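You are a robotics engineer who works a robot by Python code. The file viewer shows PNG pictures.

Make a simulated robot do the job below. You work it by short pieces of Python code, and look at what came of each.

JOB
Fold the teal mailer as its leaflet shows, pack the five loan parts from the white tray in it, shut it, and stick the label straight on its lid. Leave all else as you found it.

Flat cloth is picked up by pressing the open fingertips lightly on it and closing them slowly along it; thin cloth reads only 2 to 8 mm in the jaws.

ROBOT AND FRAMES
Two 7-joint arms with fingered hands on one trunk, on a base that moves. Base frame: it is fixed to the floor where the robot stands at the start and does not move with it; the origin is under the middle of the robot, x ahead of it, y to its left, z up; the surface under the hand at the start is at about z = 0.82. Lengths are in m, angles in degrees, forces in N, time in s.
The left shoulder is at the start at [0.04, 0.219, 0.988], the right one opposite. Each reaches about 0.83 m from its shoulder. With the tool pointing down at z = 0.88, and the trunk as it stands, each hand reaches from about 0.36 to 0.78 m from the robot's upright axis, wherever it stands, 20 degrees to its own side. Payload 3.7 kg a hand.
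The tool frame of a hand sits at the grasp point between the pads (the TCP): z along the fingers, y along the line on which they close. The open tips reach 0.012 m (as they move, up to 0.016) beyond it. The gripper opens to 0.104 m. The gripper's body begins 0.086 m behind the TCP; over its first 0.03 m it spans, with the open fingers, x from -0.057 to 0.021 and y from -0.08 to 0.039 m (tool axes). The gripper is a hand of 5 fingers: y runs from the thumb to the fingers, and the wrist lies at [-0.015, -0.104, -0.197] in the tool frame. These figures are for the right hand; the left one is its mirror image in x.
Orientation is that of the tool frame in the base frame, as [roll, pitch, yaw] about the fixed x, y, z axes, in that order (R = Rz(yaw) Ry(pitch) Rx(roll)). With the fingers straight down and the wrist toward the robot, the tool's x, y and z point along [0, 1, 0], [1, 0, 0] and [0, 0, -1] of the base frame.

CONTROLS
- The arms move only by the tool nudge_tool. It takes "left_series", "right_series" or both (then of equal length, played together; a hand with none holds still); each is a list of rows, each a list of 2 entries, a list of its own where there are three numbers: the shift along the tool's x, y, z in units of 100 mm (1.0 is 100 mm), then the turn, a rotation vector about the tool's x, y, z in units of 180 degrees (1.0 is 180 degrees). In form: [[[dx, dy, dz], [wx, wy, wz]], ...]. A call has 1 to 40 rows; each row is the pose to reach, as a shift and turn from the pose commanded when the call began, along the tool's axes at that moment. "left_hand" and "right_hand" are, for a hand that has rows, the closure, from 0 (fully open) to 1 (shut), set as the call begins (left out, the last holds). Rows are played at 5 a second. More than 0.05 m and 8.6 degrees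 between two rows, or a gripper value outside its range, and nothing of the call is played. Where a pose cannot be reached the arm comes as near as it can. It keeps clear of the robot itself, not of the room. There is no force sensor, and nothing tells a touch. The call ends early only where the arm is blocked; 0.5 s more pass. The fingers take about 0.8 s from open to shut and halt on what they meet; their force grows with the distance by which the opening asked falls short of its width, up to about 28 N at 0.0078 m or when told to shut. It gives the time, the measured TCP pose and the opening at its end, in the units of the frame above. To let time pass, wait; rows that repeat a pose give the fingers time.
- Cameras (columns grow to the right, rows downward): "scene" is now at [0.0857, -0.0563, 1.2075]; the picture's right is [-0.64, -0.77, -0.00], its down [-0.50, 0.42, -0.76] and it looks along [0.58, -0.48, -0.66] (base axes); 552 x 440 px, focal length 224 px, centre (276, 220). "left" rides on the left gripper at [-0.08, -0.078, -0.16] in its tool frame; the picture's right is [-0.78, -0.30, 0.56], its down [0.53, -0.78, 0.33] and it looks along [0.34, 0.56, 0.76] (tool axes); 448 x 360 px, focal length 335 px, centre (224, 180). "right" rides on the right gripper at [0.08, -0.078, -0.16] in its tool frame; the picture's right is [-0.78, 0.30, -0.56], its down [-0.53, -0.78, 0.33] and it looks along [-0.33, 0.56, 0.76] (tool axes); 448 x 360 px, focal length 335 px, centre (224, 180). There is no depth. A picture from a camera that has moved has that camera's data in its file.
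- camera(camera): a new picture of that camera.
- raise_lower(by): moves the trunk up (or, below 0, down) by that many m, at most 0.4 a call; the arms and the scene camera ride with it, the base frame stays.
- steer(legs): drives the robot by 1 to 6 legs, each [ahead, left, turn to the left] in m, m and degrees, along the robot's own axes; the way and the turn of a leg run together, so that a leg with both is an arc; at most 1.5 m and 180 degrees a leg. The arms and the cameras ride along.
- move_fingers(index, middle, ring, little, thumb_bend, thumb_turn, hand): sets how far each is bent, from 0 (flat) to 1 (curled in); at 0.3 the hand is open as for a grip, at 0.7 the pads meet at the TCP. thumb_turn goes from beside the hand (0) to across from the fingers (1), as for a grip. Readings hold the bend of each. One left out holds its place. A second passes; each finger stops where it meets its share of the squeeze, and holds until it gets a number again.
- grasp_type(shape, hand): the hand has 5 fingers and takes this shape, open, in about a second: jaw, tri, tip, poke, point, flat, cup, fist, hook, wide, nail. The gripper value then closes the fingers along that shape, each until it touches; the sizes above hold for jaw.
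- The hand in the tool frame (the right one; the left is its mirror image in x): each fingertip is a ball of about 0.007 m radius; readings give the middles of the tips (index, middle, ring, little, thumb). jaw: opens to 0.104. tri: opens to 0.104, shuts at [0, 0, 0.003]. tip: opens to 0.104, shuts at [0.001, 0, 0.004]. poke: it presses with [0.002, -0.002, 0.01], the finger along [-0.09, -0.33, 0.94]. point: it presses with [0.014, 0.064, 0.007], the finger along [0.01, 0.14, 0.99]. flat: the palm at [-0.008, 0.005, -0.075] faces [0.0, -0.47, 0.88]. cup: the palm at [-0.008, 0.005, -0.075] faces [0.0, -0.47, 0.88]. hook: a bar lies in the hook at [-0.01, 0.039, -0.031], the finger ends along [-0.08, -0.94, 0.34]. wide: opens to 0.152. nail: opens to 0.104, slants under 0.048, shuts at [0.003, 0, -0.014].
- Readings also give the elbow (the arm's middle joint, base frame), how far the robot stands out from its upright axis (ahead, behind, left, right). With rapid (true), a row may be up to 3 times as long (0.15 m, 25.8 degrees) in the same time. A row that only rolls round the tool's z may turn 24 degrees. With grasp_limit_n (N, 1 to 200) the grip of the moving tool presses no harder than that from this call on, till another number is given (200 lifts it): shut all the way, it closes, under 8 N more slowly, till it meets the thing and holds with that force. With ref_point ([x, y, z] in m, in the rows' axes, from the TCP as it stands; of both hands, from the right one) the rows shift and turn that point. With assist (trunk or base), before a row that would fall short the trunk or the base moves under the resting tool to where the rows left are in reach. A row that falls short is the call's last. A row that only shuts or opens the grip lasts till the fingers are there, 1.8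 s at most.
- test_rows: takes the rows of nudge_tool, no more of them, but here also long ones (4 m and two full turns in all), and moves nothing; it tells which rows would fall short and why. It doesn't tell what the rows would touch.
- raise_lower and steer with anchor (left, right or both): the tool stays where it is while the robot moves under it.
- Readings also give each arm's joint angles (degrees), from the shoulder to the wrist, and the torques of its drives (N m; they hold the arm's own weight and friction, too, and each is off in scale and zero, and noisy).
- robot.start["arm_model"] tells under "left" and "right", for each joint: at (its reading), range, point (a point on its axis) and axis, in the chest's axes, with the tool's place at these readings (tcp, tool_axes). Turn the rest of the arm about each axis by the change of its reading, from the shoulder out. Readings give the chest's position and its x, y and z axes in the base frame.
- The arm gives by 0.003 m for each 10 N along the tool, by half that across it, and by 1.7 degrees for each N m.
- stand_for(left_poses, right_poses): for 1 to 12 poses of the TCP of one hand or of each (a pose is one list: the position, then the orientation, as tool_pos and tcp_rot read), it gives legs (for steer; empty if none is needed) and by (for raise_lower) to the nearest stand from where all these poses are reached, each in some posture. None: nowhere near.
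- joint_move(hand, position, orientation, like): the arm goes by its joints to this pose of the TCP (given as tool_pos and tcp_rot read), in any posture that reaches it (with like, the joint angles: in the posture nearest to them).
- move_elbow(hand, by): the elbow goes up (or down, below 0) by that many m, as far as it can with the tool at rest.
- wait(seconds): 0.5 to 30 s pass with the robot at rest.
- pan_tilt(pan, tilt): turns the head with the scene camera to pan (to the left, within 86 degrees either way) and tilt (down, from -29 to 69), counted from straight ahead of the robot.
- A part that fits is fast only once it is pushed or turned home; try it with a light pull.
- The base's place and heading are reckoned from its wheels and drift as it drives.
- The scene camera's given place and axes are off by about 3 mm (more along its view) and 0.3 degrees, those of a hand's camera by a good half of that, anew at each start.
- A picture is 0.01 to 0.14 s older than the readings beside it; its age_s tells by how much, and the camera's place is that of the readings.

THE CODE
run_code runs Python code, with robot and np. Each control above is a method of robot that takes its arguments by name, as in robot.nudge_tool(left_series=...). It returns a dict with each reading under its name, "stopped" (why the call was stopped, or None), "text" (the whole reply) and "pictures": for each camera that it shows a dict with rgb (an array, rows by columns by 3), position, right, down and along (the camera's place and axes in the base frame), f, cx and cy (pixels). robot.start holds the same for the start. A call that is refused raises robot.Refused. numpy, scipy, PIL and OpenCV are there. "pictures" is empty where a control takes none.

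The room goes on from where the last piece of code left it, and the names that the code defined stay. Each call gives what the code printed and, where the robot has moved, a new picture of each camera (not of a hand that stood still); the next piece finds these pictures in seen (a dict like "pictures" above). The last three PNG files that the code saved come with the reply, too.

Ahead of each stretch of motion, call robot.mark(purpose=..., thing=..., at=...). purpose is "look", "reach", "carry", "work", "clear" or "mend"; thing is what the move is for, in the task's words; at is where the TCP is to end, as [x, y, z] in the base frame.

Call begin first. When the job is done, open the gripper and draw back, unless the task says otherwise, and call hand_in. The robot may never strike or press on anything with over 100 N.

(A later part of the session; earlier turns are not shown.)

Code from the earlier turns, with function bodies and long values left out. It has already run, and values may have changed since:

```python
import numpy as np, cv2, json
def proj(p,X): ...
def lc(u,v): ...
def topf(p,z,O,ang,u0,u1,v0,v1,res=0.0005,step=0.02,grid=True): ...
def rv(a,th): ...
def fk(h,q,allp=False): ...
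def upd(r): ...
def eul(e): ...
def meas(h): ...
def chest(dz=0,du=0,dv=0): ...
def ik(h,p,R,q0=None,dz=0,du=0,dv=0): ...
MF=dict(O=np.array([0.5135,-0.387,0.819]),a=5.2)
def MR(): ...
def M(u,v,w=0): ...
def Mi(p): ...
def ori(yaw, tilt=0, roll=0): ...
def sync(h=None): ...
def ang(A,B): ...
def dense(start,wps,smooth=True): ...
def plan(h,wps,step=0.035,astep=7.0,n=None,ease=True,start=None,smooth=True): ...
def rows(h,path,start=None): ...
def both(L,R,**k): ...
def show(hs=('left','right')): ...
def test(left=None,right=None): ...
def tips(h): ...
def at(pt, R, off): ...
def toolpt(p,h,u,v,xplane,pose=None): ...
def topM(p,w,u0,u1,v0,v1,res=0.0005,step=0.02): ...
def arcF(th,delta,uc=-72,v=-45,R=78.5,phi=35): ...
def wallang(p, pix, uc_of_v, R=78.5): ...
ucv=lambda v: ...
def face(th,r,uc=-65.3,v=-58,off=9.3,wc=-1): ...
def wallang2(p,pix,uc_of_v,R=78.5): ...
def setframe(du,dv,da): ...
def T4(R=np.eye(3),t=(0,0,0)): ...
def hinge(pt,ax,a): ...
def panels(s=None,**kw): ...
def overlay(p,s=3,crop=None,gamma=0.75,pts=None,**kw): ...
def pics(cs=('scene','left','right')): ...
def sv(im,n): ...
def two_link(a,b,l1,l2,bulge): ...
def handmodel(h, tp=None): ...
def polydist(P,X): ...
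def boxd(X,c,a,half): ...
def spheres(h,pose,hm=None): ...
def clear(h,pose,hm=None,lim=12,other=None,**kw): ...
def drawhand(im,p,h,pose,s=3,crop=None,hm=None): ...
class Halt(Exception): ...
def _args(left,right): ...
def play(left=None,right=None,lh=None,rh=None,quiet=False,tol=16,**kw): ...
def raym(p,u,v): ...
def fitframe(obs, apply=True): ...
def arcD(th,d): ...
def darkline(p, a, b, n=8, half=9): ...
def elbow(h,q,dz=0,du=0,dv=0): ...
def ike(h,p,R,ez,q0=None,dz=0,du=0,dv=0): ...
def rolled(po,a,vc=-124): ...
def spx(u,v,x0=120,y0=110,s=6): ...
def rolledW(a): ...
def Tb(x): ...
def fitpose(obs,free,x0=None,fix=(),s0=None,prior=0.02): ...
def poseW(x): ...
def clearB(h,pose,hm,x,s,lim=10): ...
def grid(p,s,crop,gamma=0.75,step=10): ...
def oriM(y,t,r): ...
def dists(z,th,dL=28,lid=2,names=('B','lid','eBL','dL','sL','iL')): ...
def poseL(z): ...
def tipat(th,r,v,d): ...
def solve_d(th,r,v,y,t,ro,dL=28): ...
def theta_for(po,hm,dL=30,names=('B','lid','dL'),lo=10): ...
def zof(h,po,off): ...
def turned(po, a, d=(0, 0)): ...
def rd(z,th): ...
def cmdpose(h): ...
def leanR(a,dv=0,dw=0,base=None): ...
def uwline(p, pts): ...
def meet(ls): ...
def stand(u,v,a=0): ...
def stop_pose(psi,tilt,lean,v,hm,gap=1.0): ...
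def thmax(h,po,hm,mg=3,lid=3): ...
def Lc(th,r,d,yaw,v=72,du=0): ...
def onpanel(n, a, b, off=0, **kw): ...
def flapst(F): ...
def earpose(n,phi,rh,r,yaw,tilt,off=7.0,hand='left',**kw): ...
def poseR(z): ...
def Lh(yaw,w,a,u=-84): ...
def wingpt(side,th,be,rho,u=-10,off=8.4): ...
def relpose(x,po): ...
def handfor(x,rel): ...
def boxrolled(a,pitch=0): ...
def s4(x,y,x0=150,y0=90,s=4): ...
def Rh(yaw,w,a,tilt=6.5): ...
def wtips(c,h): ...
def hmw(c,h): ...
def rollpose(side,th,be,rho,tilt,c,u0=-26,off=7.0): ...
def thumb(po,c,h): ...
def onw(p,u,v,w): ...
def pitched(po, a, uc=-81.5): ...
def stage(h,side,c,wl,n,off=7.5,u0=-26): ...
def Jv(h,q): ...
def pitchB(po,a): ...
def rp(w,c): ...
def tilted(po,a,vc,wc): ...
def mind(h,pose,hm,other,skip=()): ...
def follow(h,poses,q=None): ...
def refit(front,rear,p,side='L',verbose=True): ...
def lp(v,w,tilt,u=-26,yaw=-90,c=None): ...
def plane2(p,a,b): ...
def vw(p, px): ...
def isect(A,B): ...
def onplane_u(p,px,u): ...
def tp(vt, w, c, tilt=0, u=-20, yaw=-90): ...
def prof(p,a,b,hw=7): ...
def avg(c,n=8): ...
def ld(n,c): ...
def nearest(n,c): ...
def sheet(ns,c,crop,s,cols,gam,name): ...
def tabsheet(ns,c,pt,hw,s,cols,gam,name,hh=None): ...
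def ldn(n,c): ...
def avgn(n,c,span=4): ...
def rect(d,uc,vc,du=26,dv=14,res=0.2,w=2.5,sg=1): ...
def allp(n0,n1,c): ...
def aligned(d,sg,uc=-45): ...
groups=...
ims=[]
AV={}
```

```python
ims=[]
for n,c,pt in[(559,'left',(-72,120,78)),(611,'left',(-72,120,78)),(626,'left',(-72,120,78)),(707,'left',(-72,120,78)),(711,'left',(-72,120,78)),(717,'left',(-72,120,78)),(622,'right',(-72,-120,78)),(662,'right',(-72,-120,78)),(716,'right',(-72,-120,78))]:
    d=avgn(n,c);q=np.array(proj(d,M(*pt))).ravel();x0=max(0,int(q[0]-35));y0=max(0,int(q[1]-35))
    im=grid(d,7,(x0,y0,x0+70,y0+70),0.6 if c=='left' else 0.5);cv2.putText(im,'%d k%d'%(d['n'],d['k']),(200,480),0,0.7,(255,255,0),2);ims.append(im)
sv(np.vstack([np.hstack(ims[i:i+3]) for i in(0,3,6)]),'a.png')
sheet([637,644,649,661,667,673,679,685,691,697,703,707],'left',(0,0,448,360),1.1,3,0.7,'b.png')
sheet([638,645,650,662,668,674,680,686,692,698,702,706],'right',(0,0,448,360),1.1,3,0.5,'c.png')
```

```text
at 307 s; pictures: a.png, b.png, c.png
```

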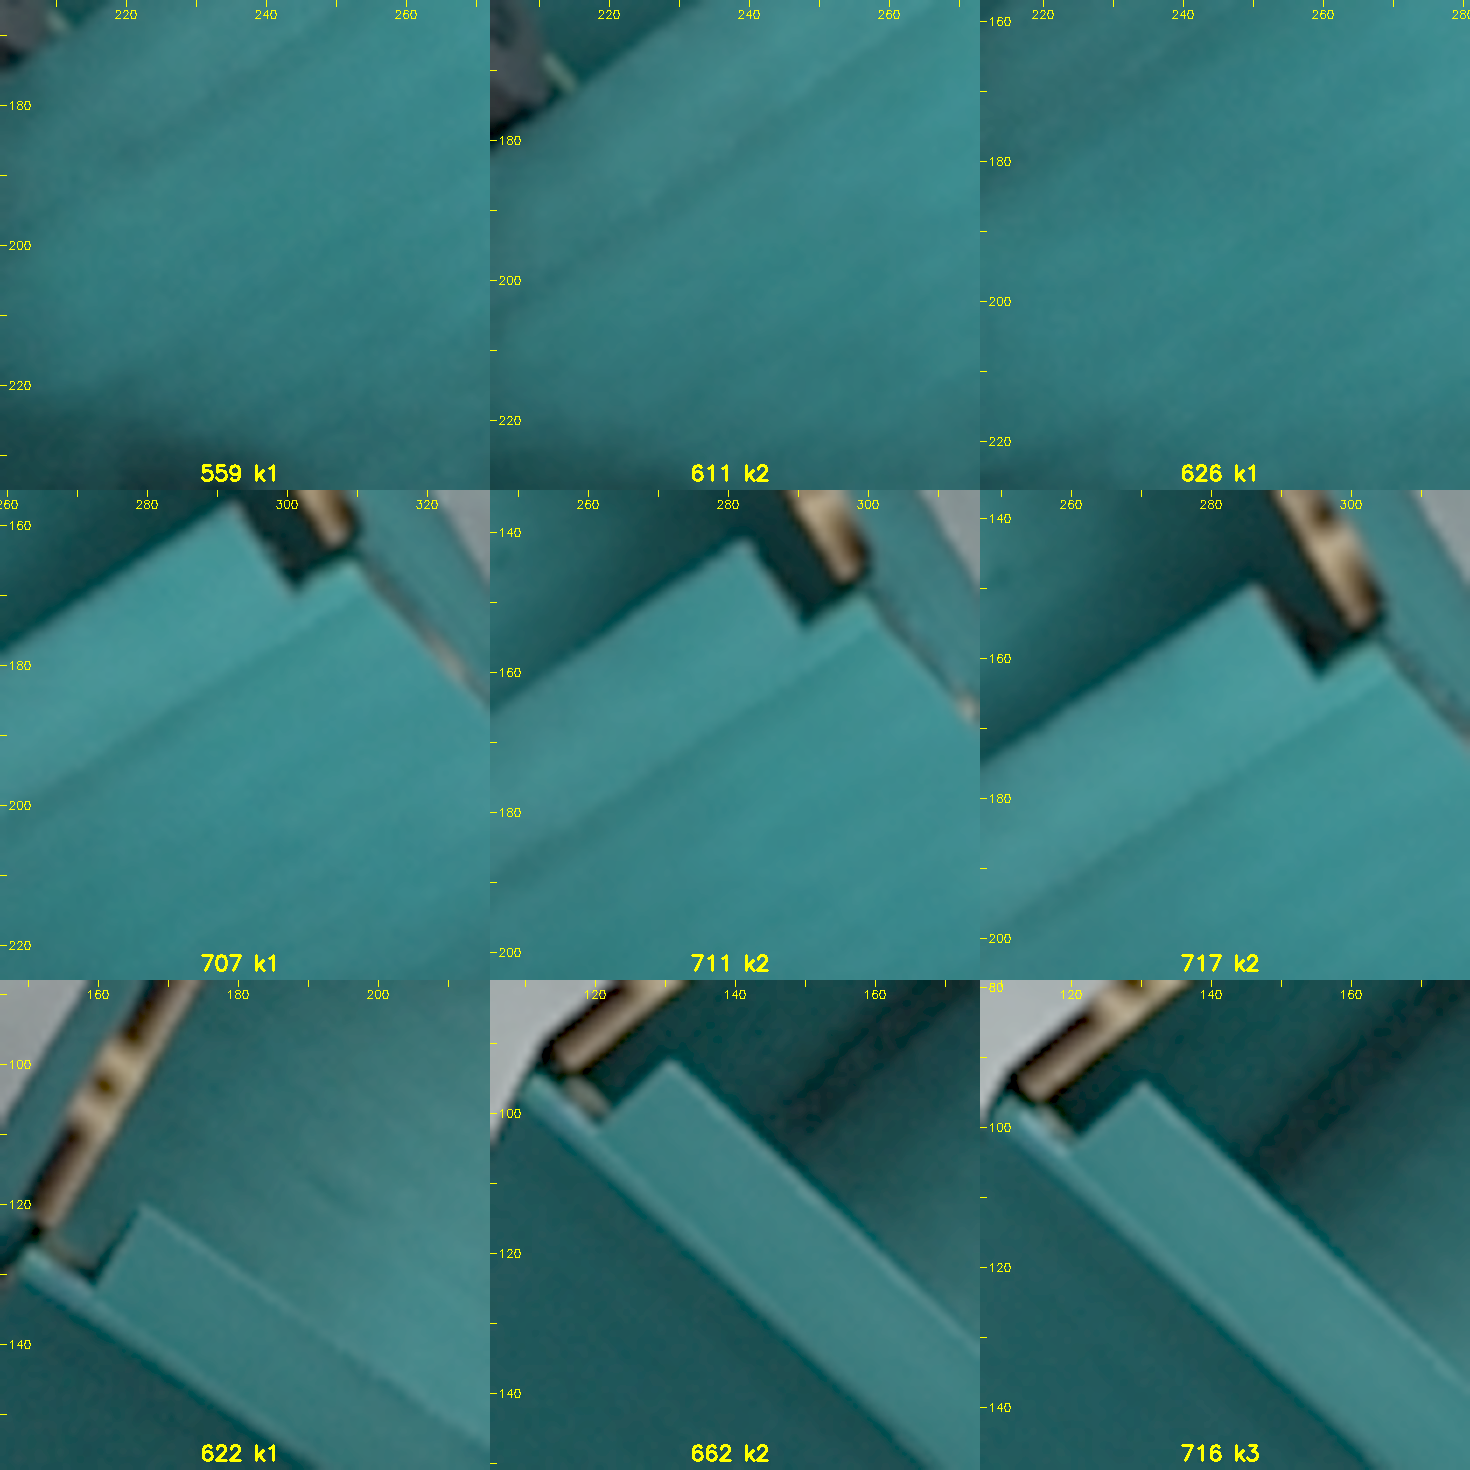

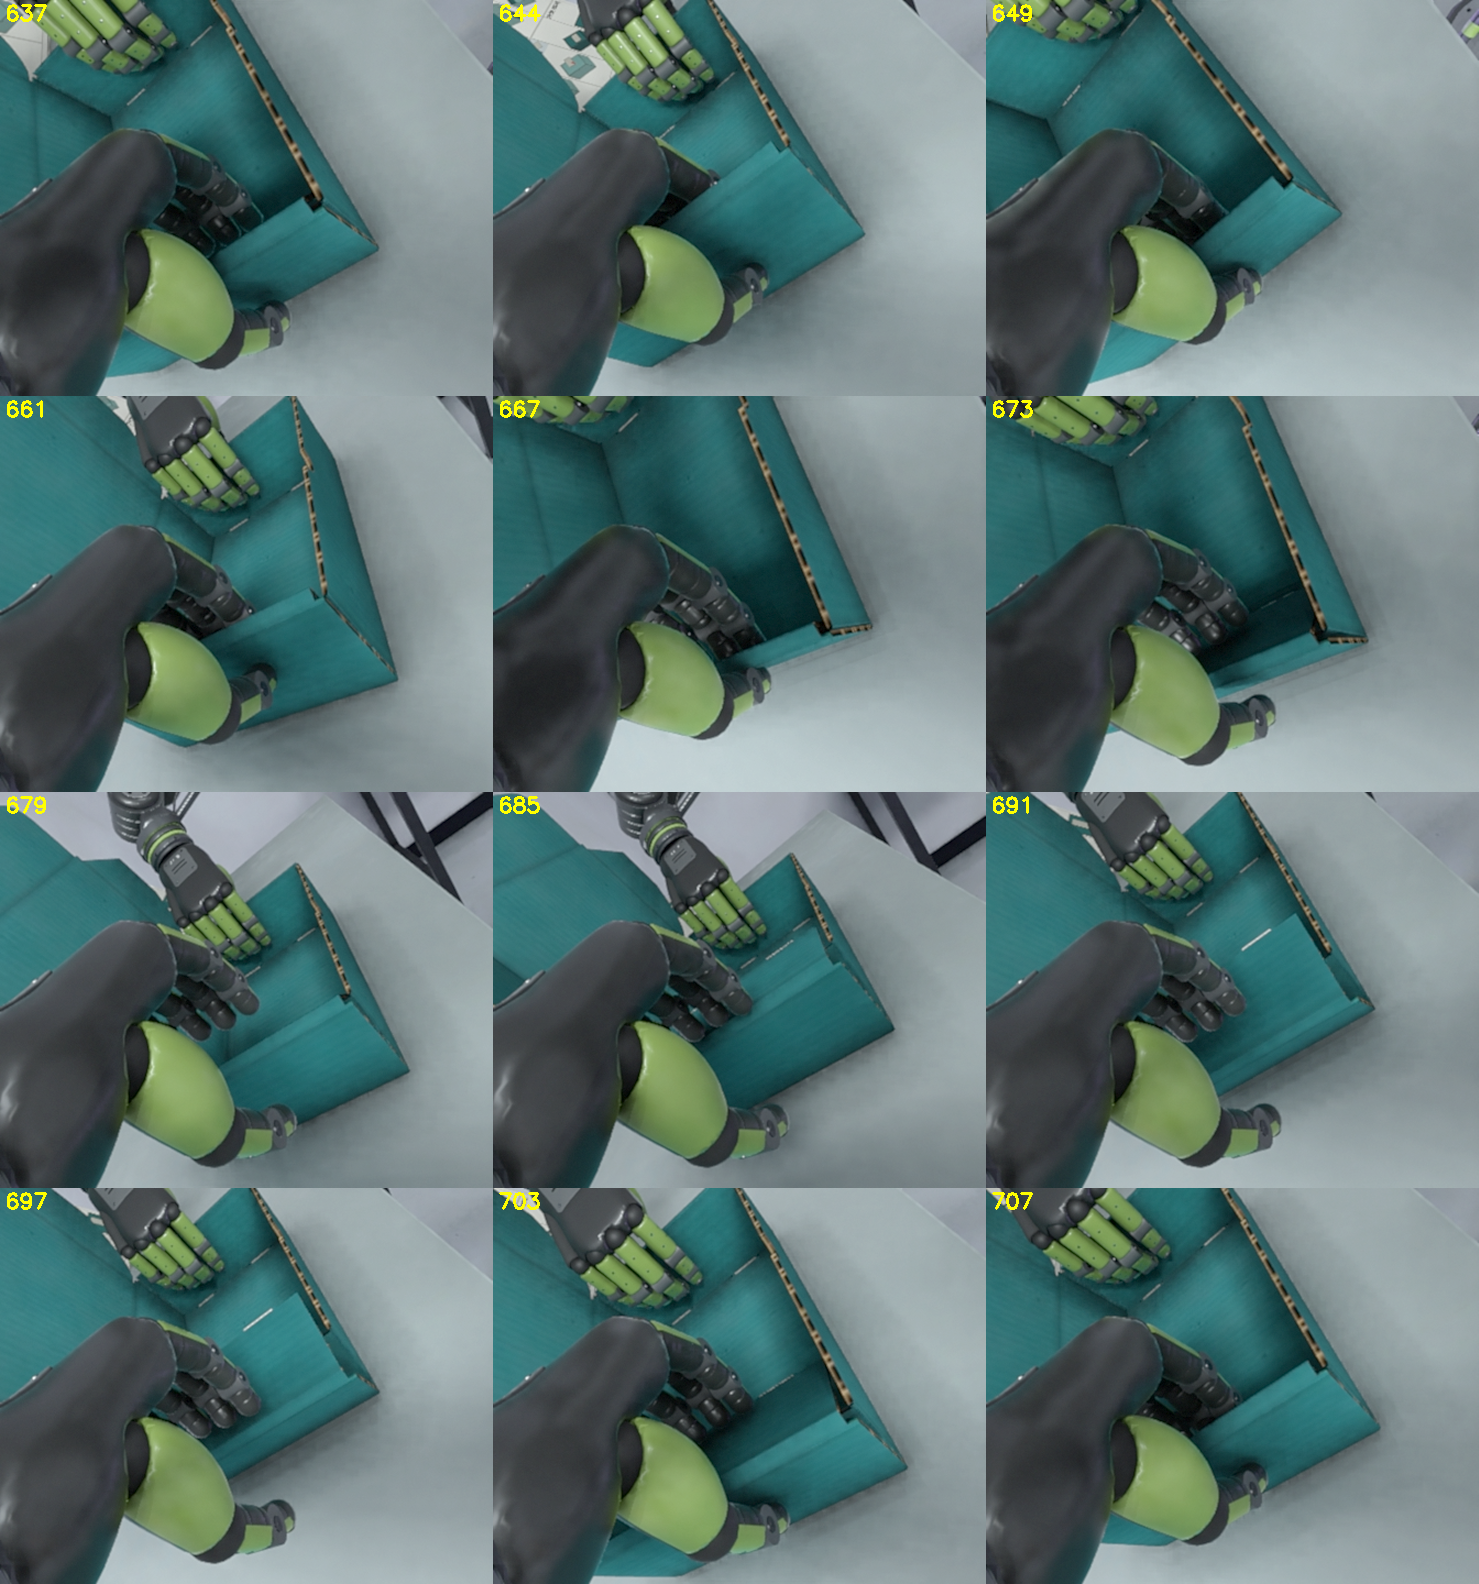

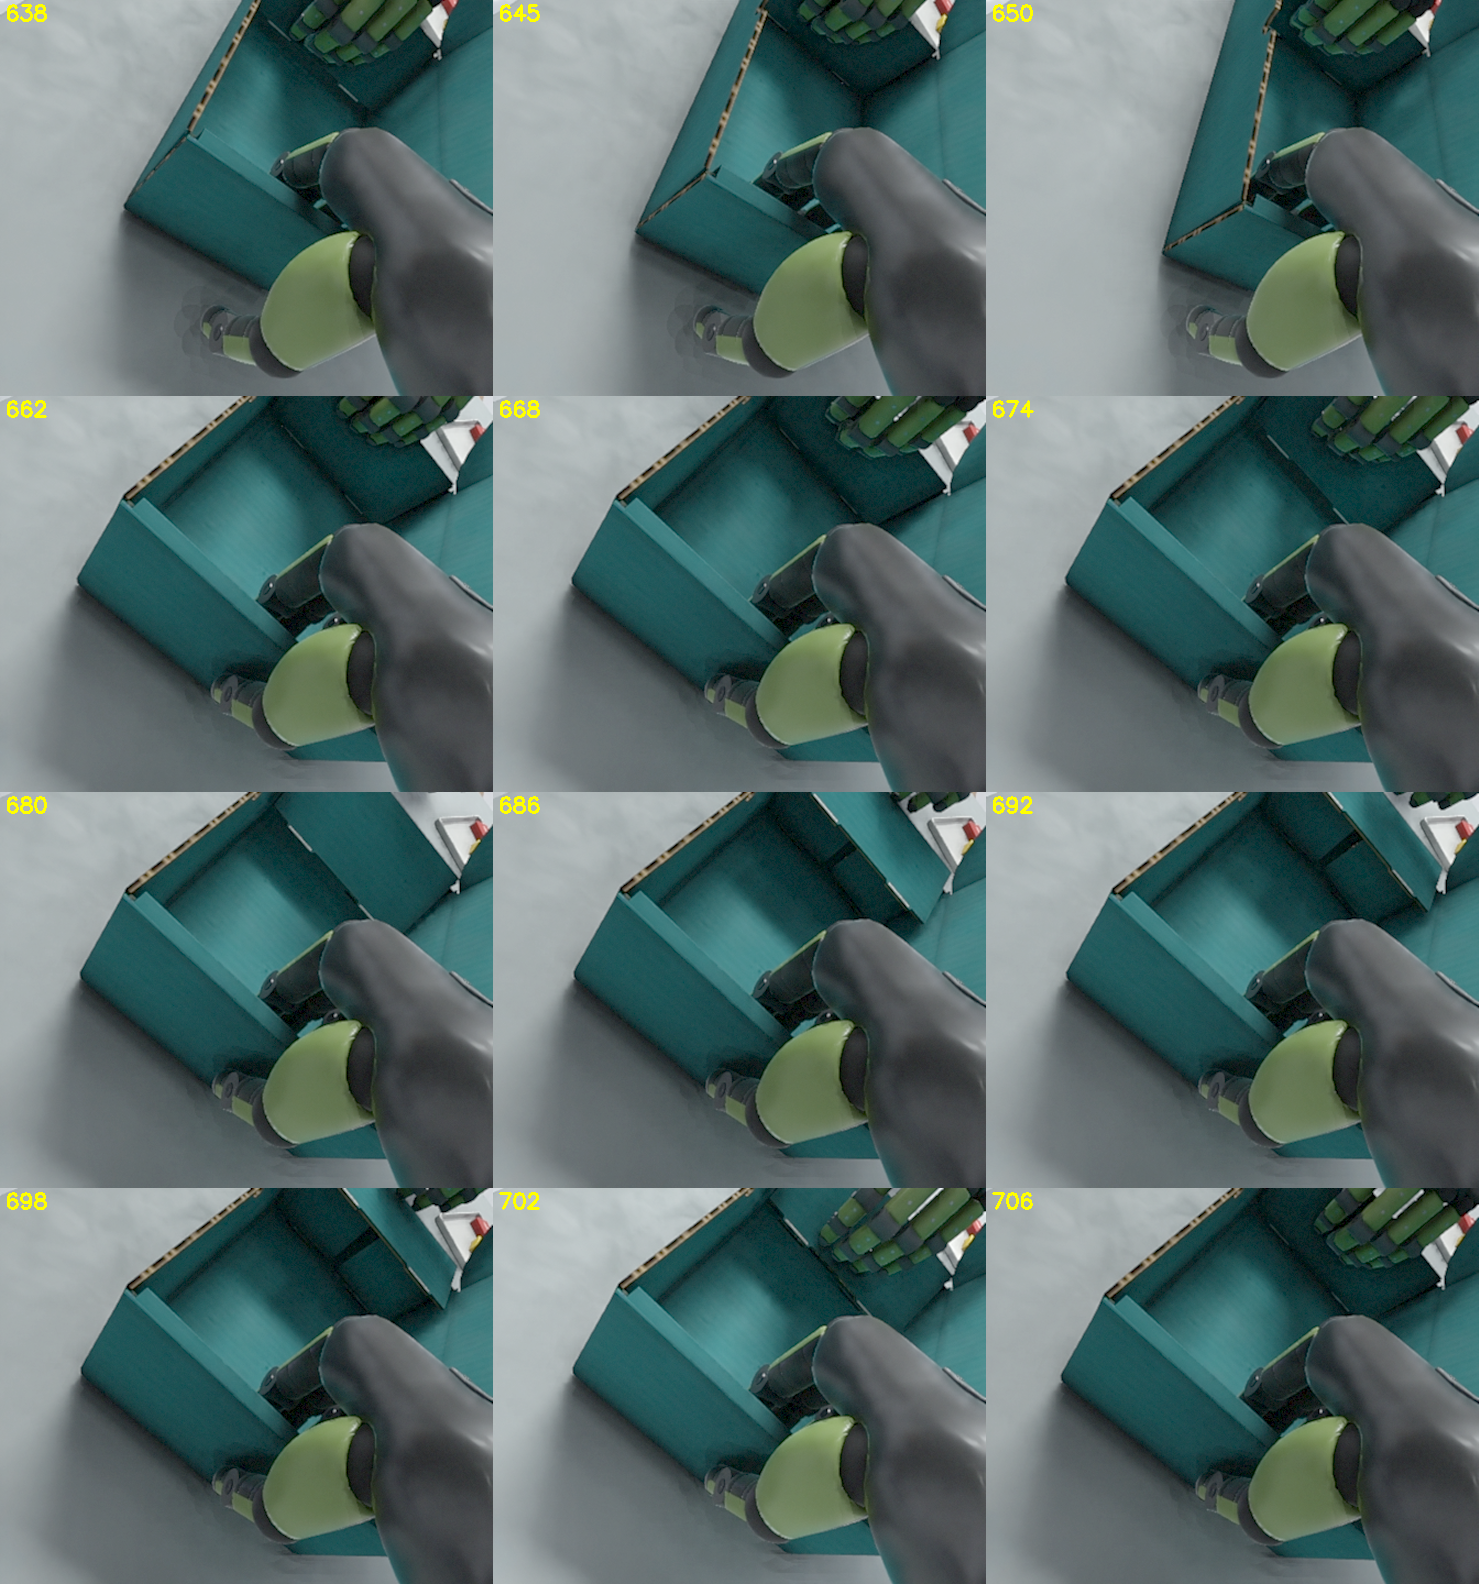

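```python
def rayd(d,q):
    r=d['along']+d['right']*(q[0]-d['cx'])/d['f']+d['down']*(q[1]-d['cy'])/d['f'];return r/np.linalg.norm(r)
def hit(d,q,w):
    r=rayd(d,q);z=MF['O'][2]+w/1000;return d['position']+r*(z-d['position'][2])/r[2]
def strip(n,c,a,b,e1,e2,w=80):
    d=ldn(n,c);A=hit(d,a,w);ud=hit(d,e2,w)-hit(d,e1,w);ud/=np.linalg.norm(ud)
    vd=np.cross([0,0,1],ud);vd*=np.sign(vd@(hit(d,b,w)-A))
    # plane through the camera and the inner edge line
    nn=np.cross(rayd(d,b),ud);nn/=np.linalg.norm(nn)
    k=nn@(d['position']-A)*1000
    print(n,c,'A',Mi(A).round(1),' width for tilt',{t:round(k/(nn@(vd*np.cos(np.radians(t))+np.array([0,0,np.sin(np.radians(t))]))),2) for t in(-10,0,10,20,30,40)})
strip(707,'left',(301.5,169.5),(292.5,156.5),(292.5,156.5),(259,177.5))
strip(711,'left',(291,153.7),(282.5,141),(282.5,141),(246,164.5))
strip(717,'left',(295.5,163),(286,149.5),(286,149.5),(247,175))
strip(662,'right',(121,102.5),(131,92.5),(131,92.5),(175,133))
strip(716,'right',(120.5,103.3),(130,93.5),(130,93.5),(177,135.5))
strip(622,'right',(159.5,131.5),(166,120),(166,120),(216,154))
ims=[]
for n,c,q in[(667,'left',(305,205)),(673,'left',(305,210)),(649,'left',(275,175)),(644,'left',(262,140)),(645,'right',(200,160)),(650,'right',(242,188)),(685,'left',(300,152)),(691,'left',(335,180)),(703,'left',(318,195))]:
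    d=avgn(n,c);x0=max(0,int(q[0]-35));y0=max(0,int(q[1]-35))
    im=grid(d,7,(x0,y0,x0+70,y0+70),0.6 if c=='left' else 0.5);cv2.putText(im,'%d k%d'%(d['n'],d['k']),(200,480),0,0.7,(255,255,0),2);ims.append(im)
sv(np.vstack([np.hstack(ims[i:i+3]) for i in(0,3,6)]),'a.png')
```

```text
707 left A [-79.3 114.4  80. ]  width for tilt {-10: np.float64(9.45), 0: np.float64(8.18), 10: np.float64(7.41), 20: np.float64(6.96), 30: np.float64(6.76), 40: np.float64(6.77)}
711 left A [-79.1 117.5  80. ]  width for tilt {-10: np.float64(9.54), 0: np.float64(8.12), 10: np.float64(7.26), 20: np.float64(6.75), 30: np.float64(6.49), 40: np.float64(6.44)}
717 left A [-79.  121.4  80. ]  width for tilt {-10: np.float64(9.91), 0: np.float64(8.49), 10: np.float64(7.63), 20: np.float64(7.13), 30: np.float64(6.88), 40: np.float64(6.85)}
662 right A [ -81.1 -123.    80. ]  width for tilt {-10: np.float64(8.59), 0: np.float64(7.27), 10: np.float64(6.47), 20: np.float64(5.99), 30: np.float64(5.74), 40: np.float64(5.68)}
716 right A [ -80.7 -124.7   80. ]  width for tilt {-10: np.float64(8.26), 0: np.float64(6.99), 10: np.float64(6.23), 20: np.float64(5.77), 30: np.float64(5.54), 40: np.float64(5.48)}
622 right A [ -78.1 -132.3   80. ]  width for tilt {-10: np.float64(8.14), 0: np.float64(6.83), 10: np.float64(6.04), 20: np.float64(5.57), 30: np.float64(5.32), 40: np.float64(5.24)}
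at 307 s; pictures: a.png
```

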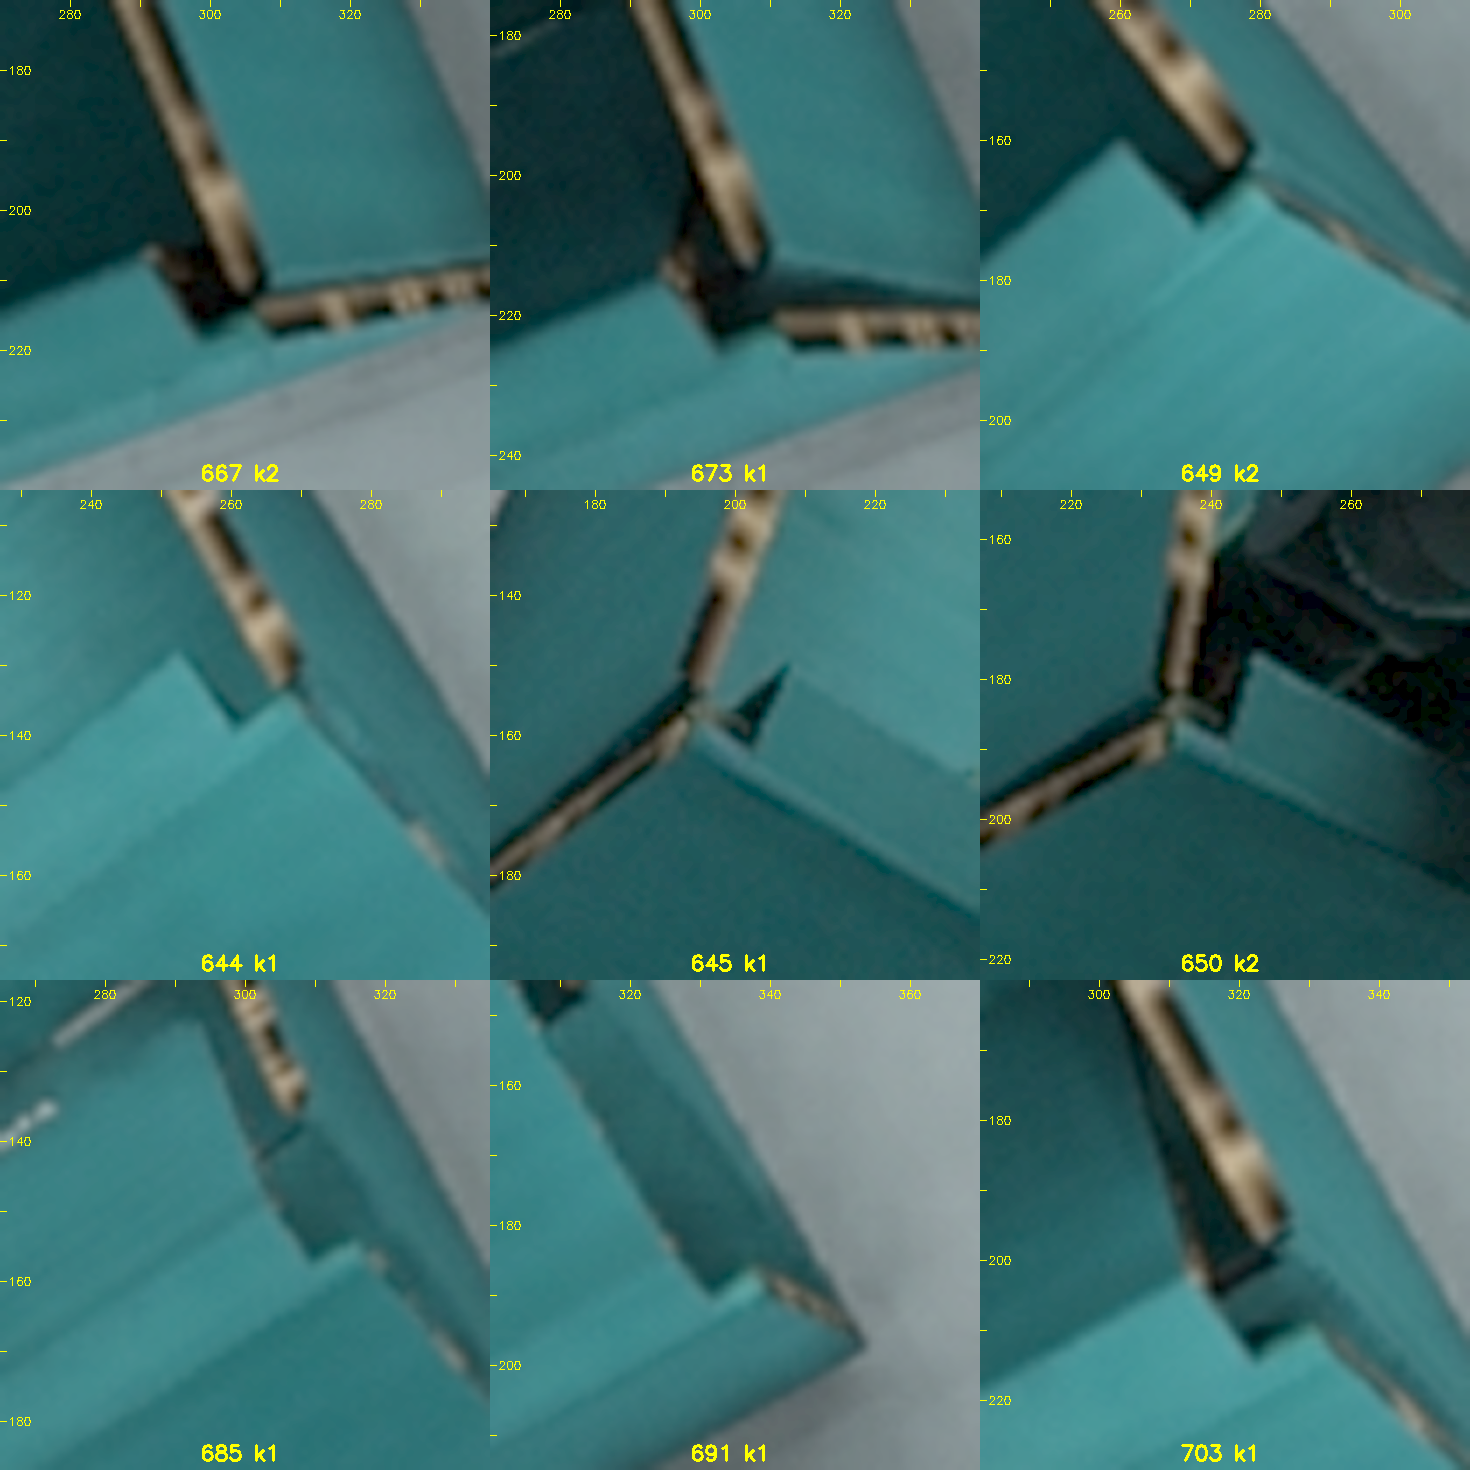

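```python
ims=[]
for n,c,pt in[(565,'right',(65,120,80)),(627,'right',(65,120,80)),(662,'right',(65,120,80)),(668,'right',(65,120,80)),(706,'right',(65,120,80)),(712,'right',(65,120,80)),(717,'left',(65,-120,80)),(661,'left',(-60,-120,80)),(679,'left',(-60,-120,80)),(685,'left',(-60,-120,80)),(691,'left',(65,-120,80)),(644,'left',(65,-120,80))]:
    d=avgn(n,c);q=np.array(proj(d,M(*pt))).ravel();x0=int(np.clip(q[0]-30,0,388));y0=int(np.clip(q[1]-30,0,300))
    im=grid(d,7,(x0,y0,x0+60,y0+60),0.7 if c=='left' else 0.5);cv2.putText(im,'%d k%d'%(d['n'],d['k']),(200,410),0,0.7,(255,255,0),2);ims.append(im)
sv(np.vstack([np.hstack(ims[i:i+4]) for i in(0,4,8)]),'a.png')
ims=[]
for n,c,q in[(476,'right',(238,32)),(482,'right',(238,35)),(494,'right',(238,35)),(508,'right',(240,35)),(551,'right',(75,125)),(464,'right',(243,40))]:
    d=avgn(n,c);x0=int(np.clip(q[0]-30,0,388));y0=int(np.clip(q[1]-30,0,300))
    im=grid(d,8,(x0,y0,x0+60,y0+60),0.5);cv2.putText(im,'%d k%d'%(d['n'],d['k']),(200,470),0,0.7,(255,255,0),2);ims.append(im)
sv(np.vstack([np.hstack(ims[i:i+3]) for i in(0,3)]),'b.png')
```

```text
at 307 s; pictures: a.png, b.png
```

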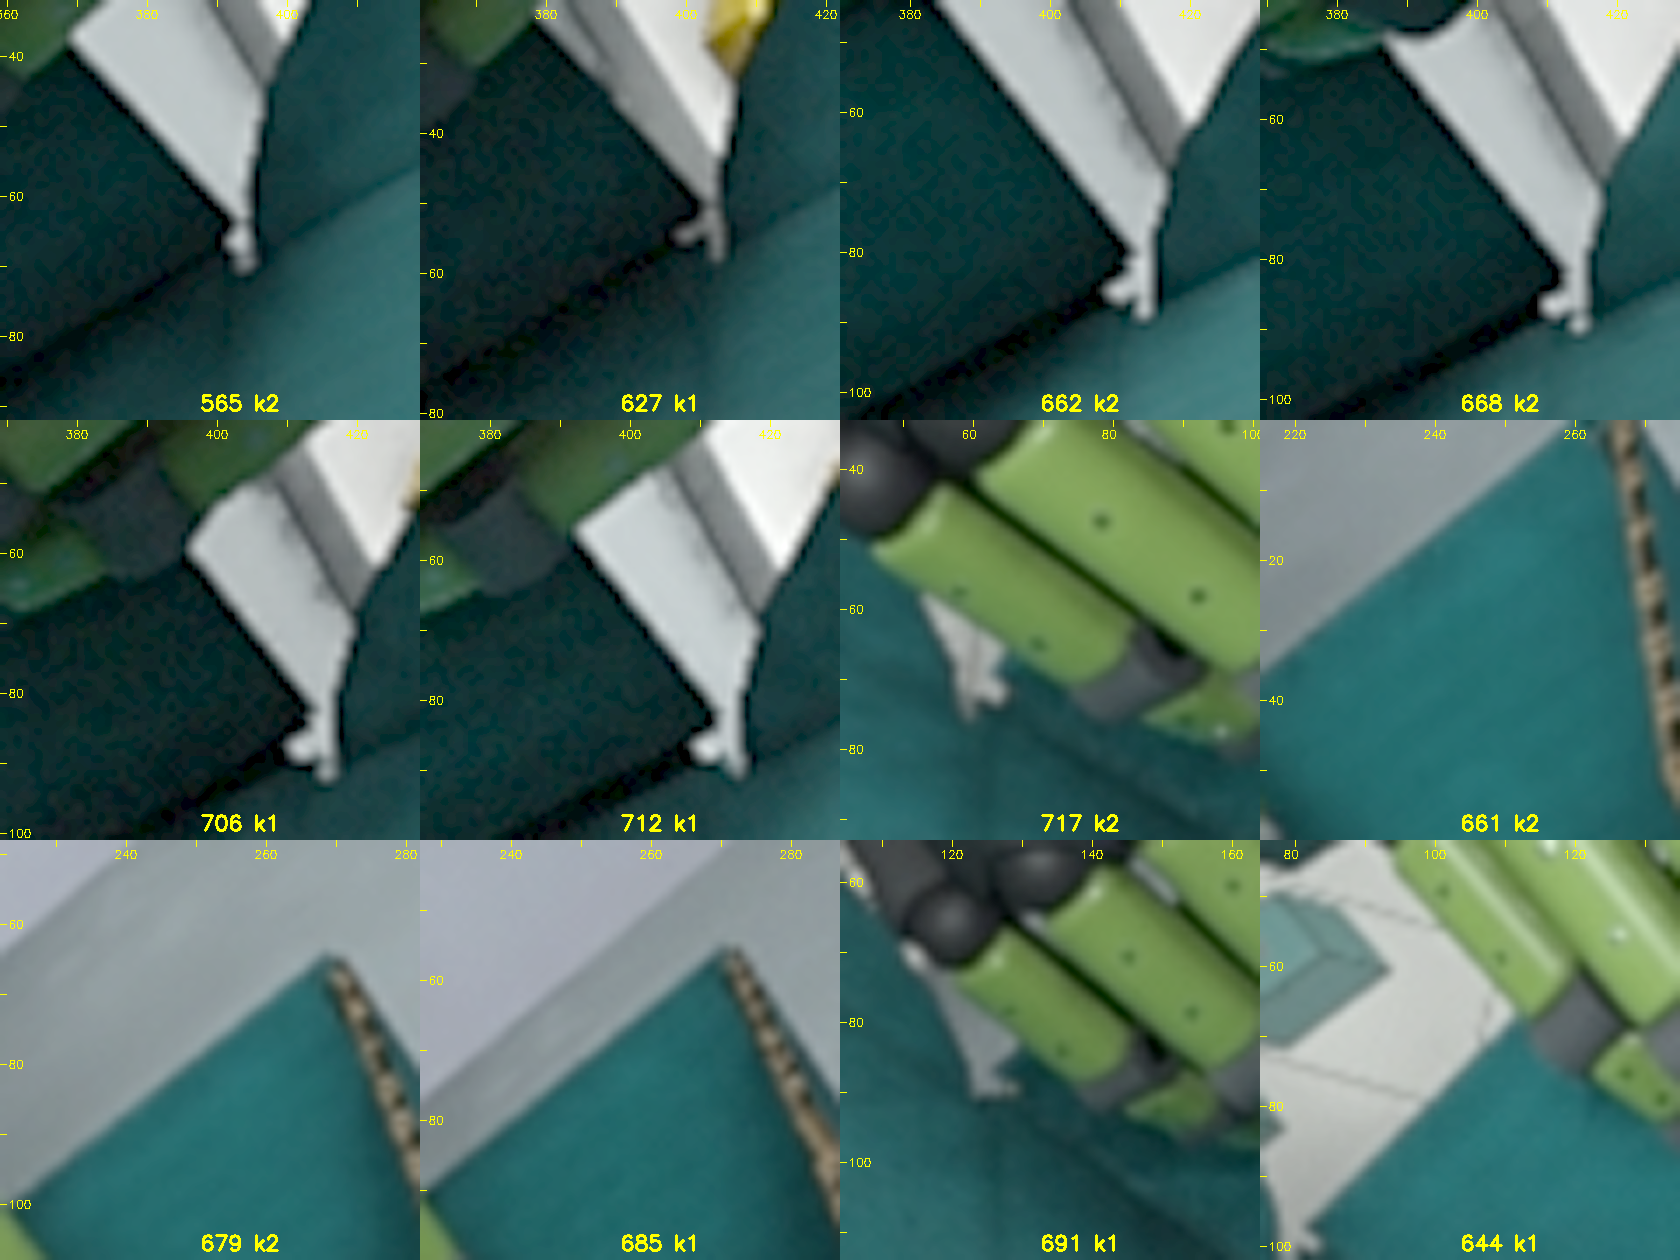

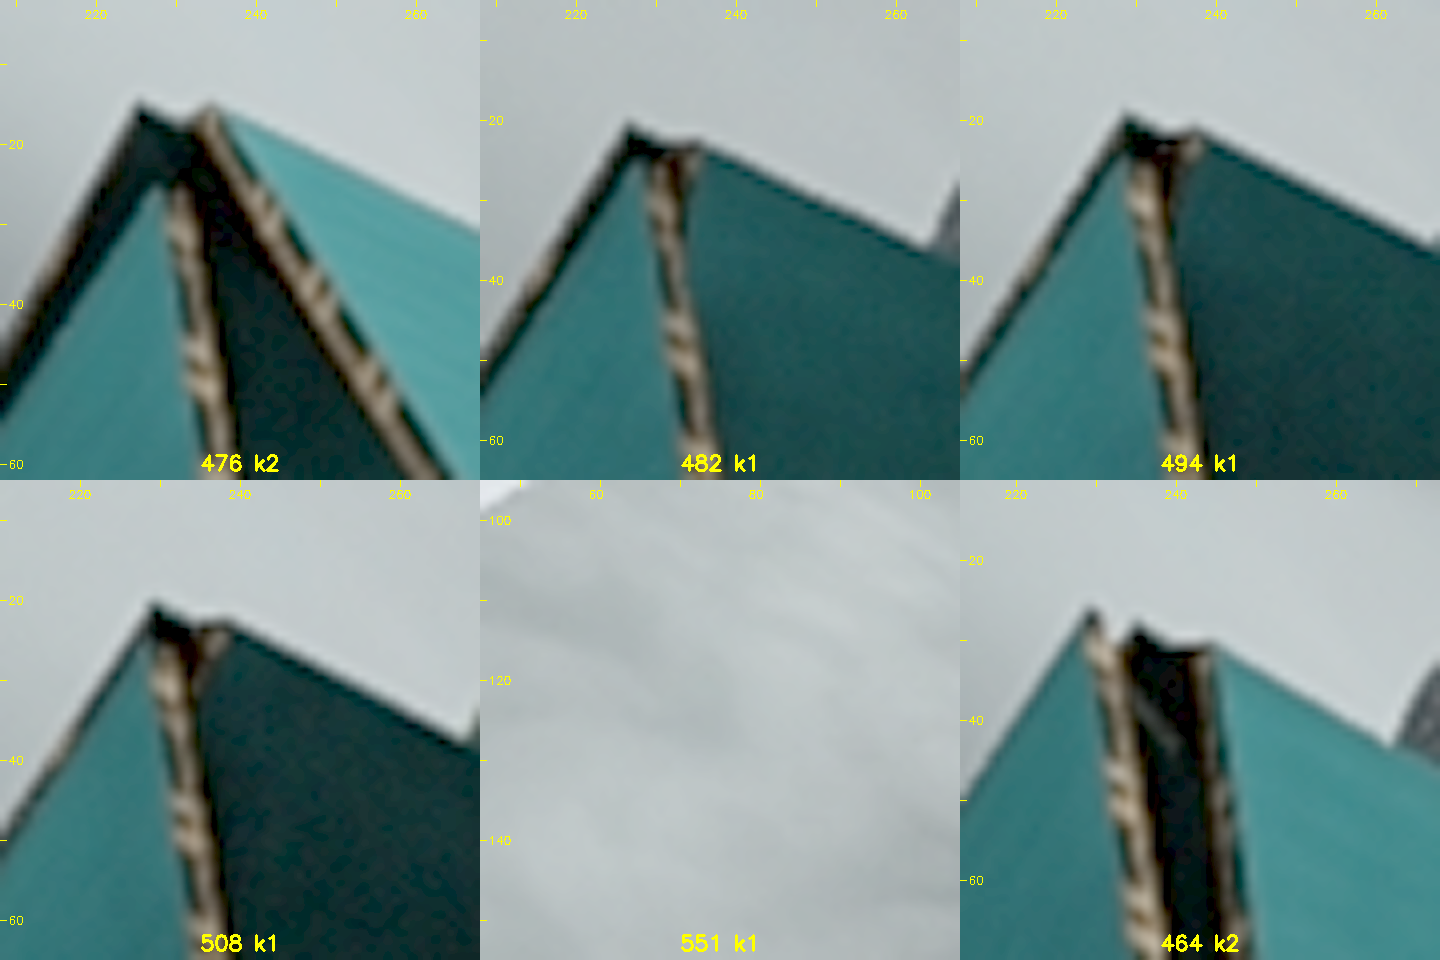

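```python
ims=[]
for n,c,q in[(644,'left',(83,96)),(637,'left',(32,70)),(717,'left',(62,68)),(661,'left',(150,85)),(679,'left',(158,128)),(697,'left',(135,88)),(565,'right',(392,64)),(706,'right',(413,84)),(716,'right',(413,84))]:
    d=avgn(n,c,12 if n>715 else 4);x0=int(np.clip(q[0]-18,0,388));y0=int(np.clip(q[1]-18,0,300))
    im=grid(d,13,(x0,y0,x0+36,y0+36),0.8 if c=='left' else 0.6,step=5);cv2.putText(im,'%d k%d'%(d['n'],d['k']),(200,450),0,0.7,(255,255,0),2);ims.append(im)
sv(np.vstack([np.hstack(ims[i:i+3]) for i in(0,3,6)]),'a.png')
SA=avg('scene',10)
sv(grid(SA,9,(225,195,365,285),0.6),'b.png')
```

```text
scene 0.7624373115109924
at 307 s; pictures: a.png, b.png
```

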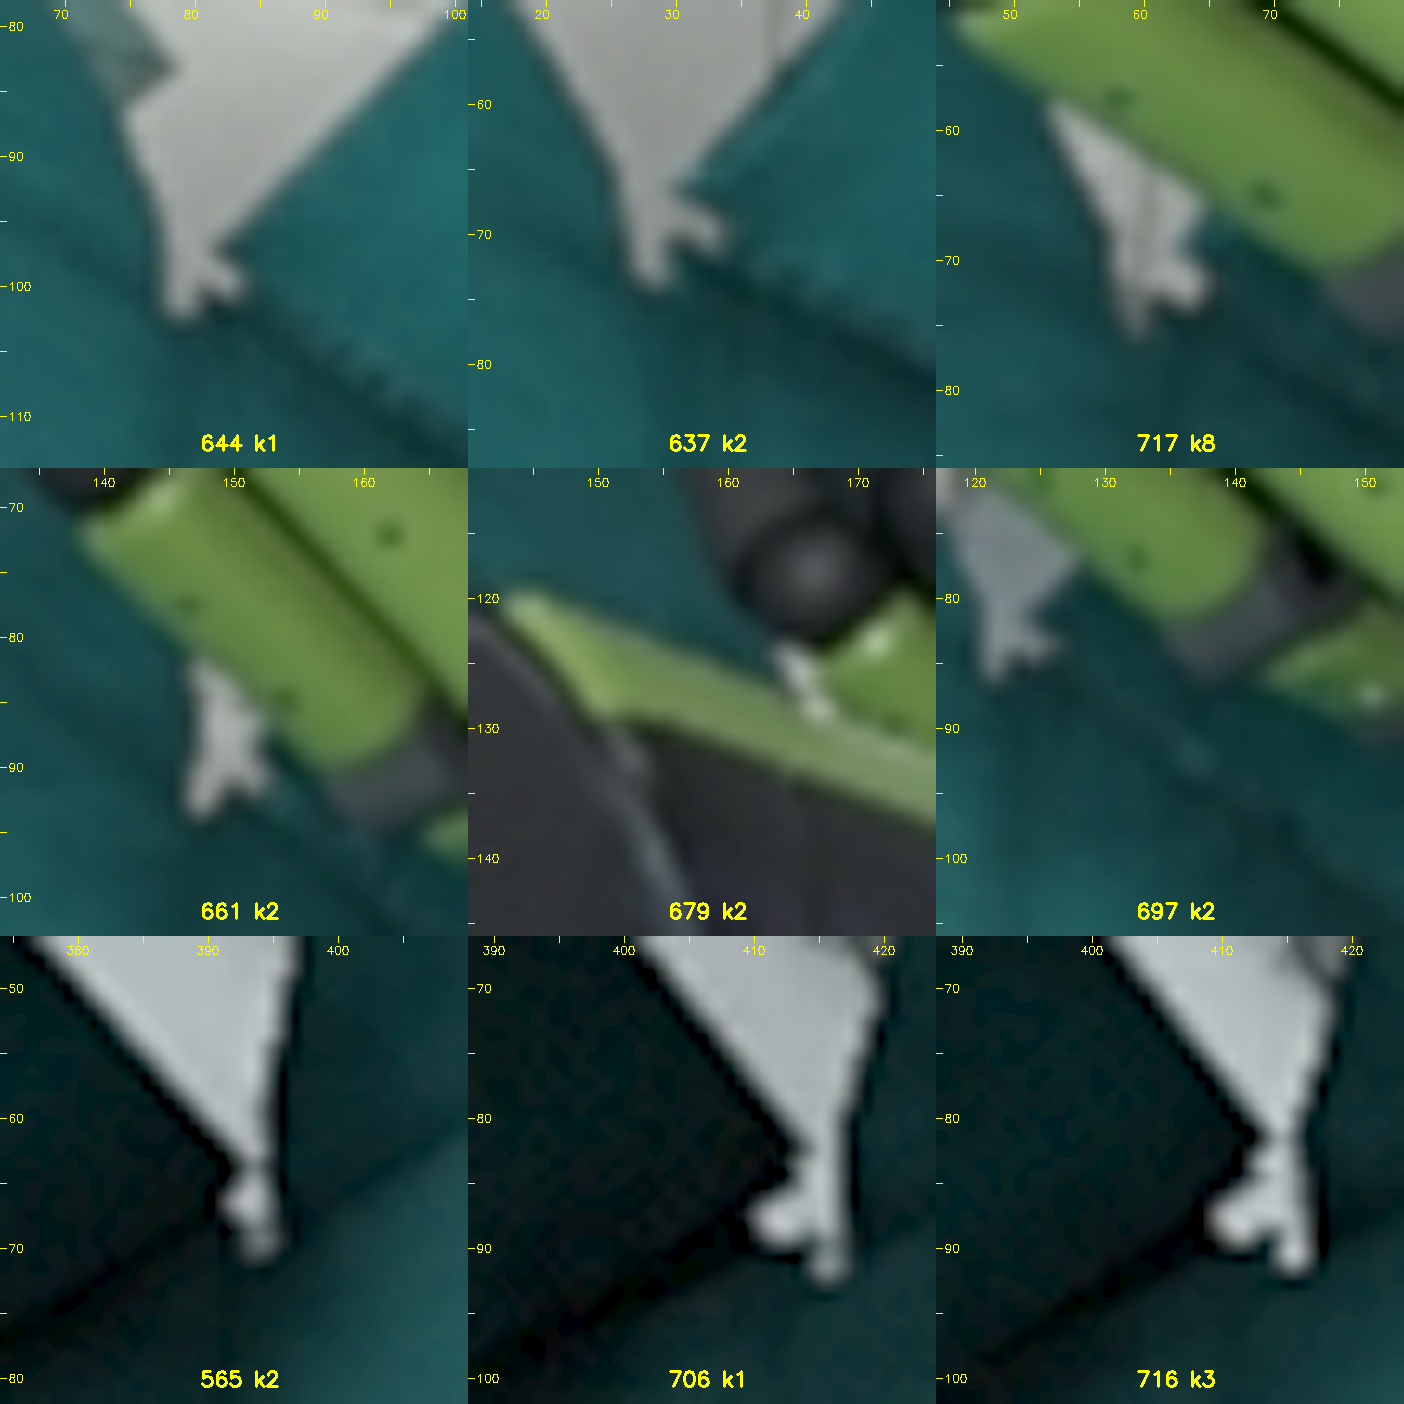

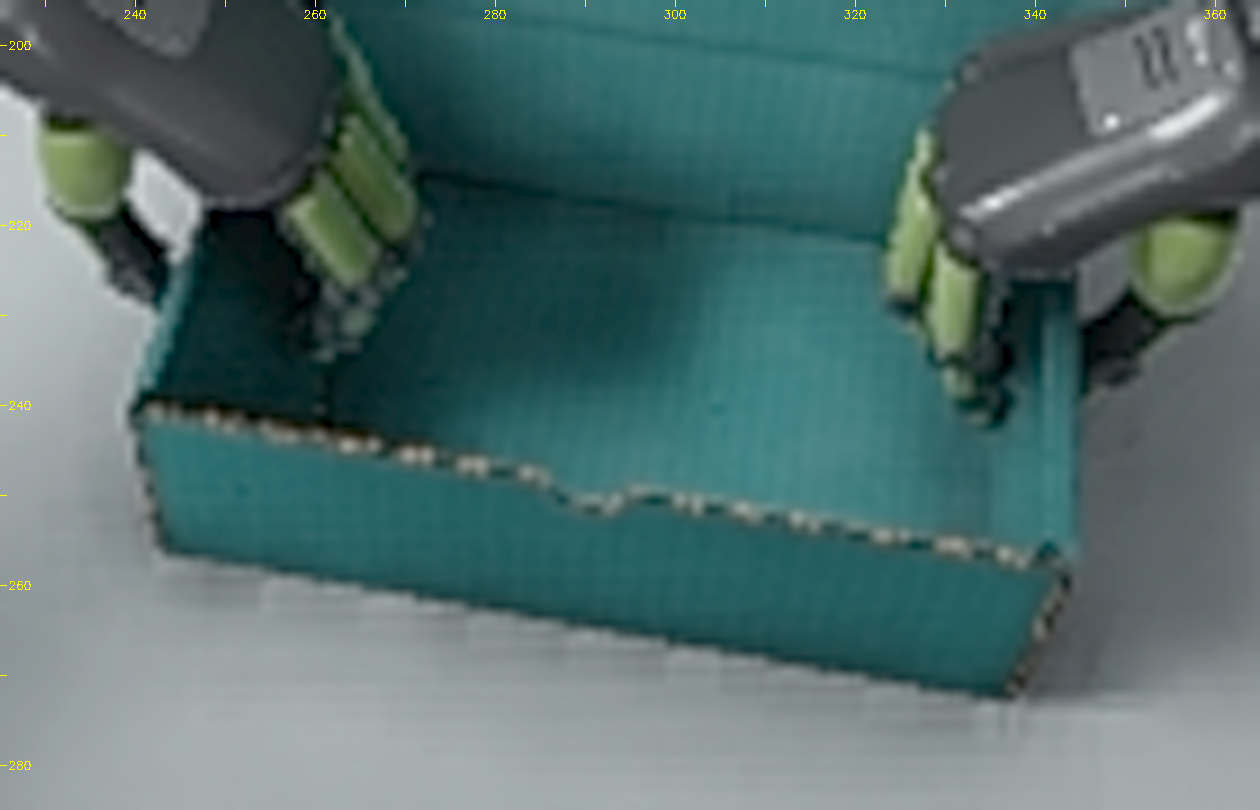

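```python
ims=[]
for n in(679,685,691,697):
    d=avgn(n,'left');im=grid(d,3,(130,90,400,300),0.8);cv2.putText(im,'%d k%d'%(d['n'],d['k']),(300,610),0,0.7,(255,255,0),2);ims.append(im)
sv(np.vstack([np.hstack(ims[:2]),np.hstack(ims[2:])]),'a.png')
ims=[]
for n in(680,686,692,698):
    d=avgn(n,'right');im=grid(d,4,(240,0,448,140),0.5);cv2.putText(im,'%d k%d'%(d['n'],d['k']),(300,540),0,0.7,(255,255,0),2);ims.append(im)
sv(np.vstack([np.hstack(ims[:2]),np.hstack(ims[2:])]),'b.png')
ims=[]
for n in(679,685,691,697):
    d=avgn(n,'scene');im=grid(d,9,(215,185,295,265),0.6);cv2.putText(im,'%d k%d'%(d['n'],d['k']),(300,700),0,0.7,(255,255,0),2);ims.append(im)
sv(np.vstack([np.hstack(ims[:2]),np.hstack(ims[2:])]),'c.png')
```

```text
at 307 s; pictures: a.png, b.png, c.png
```

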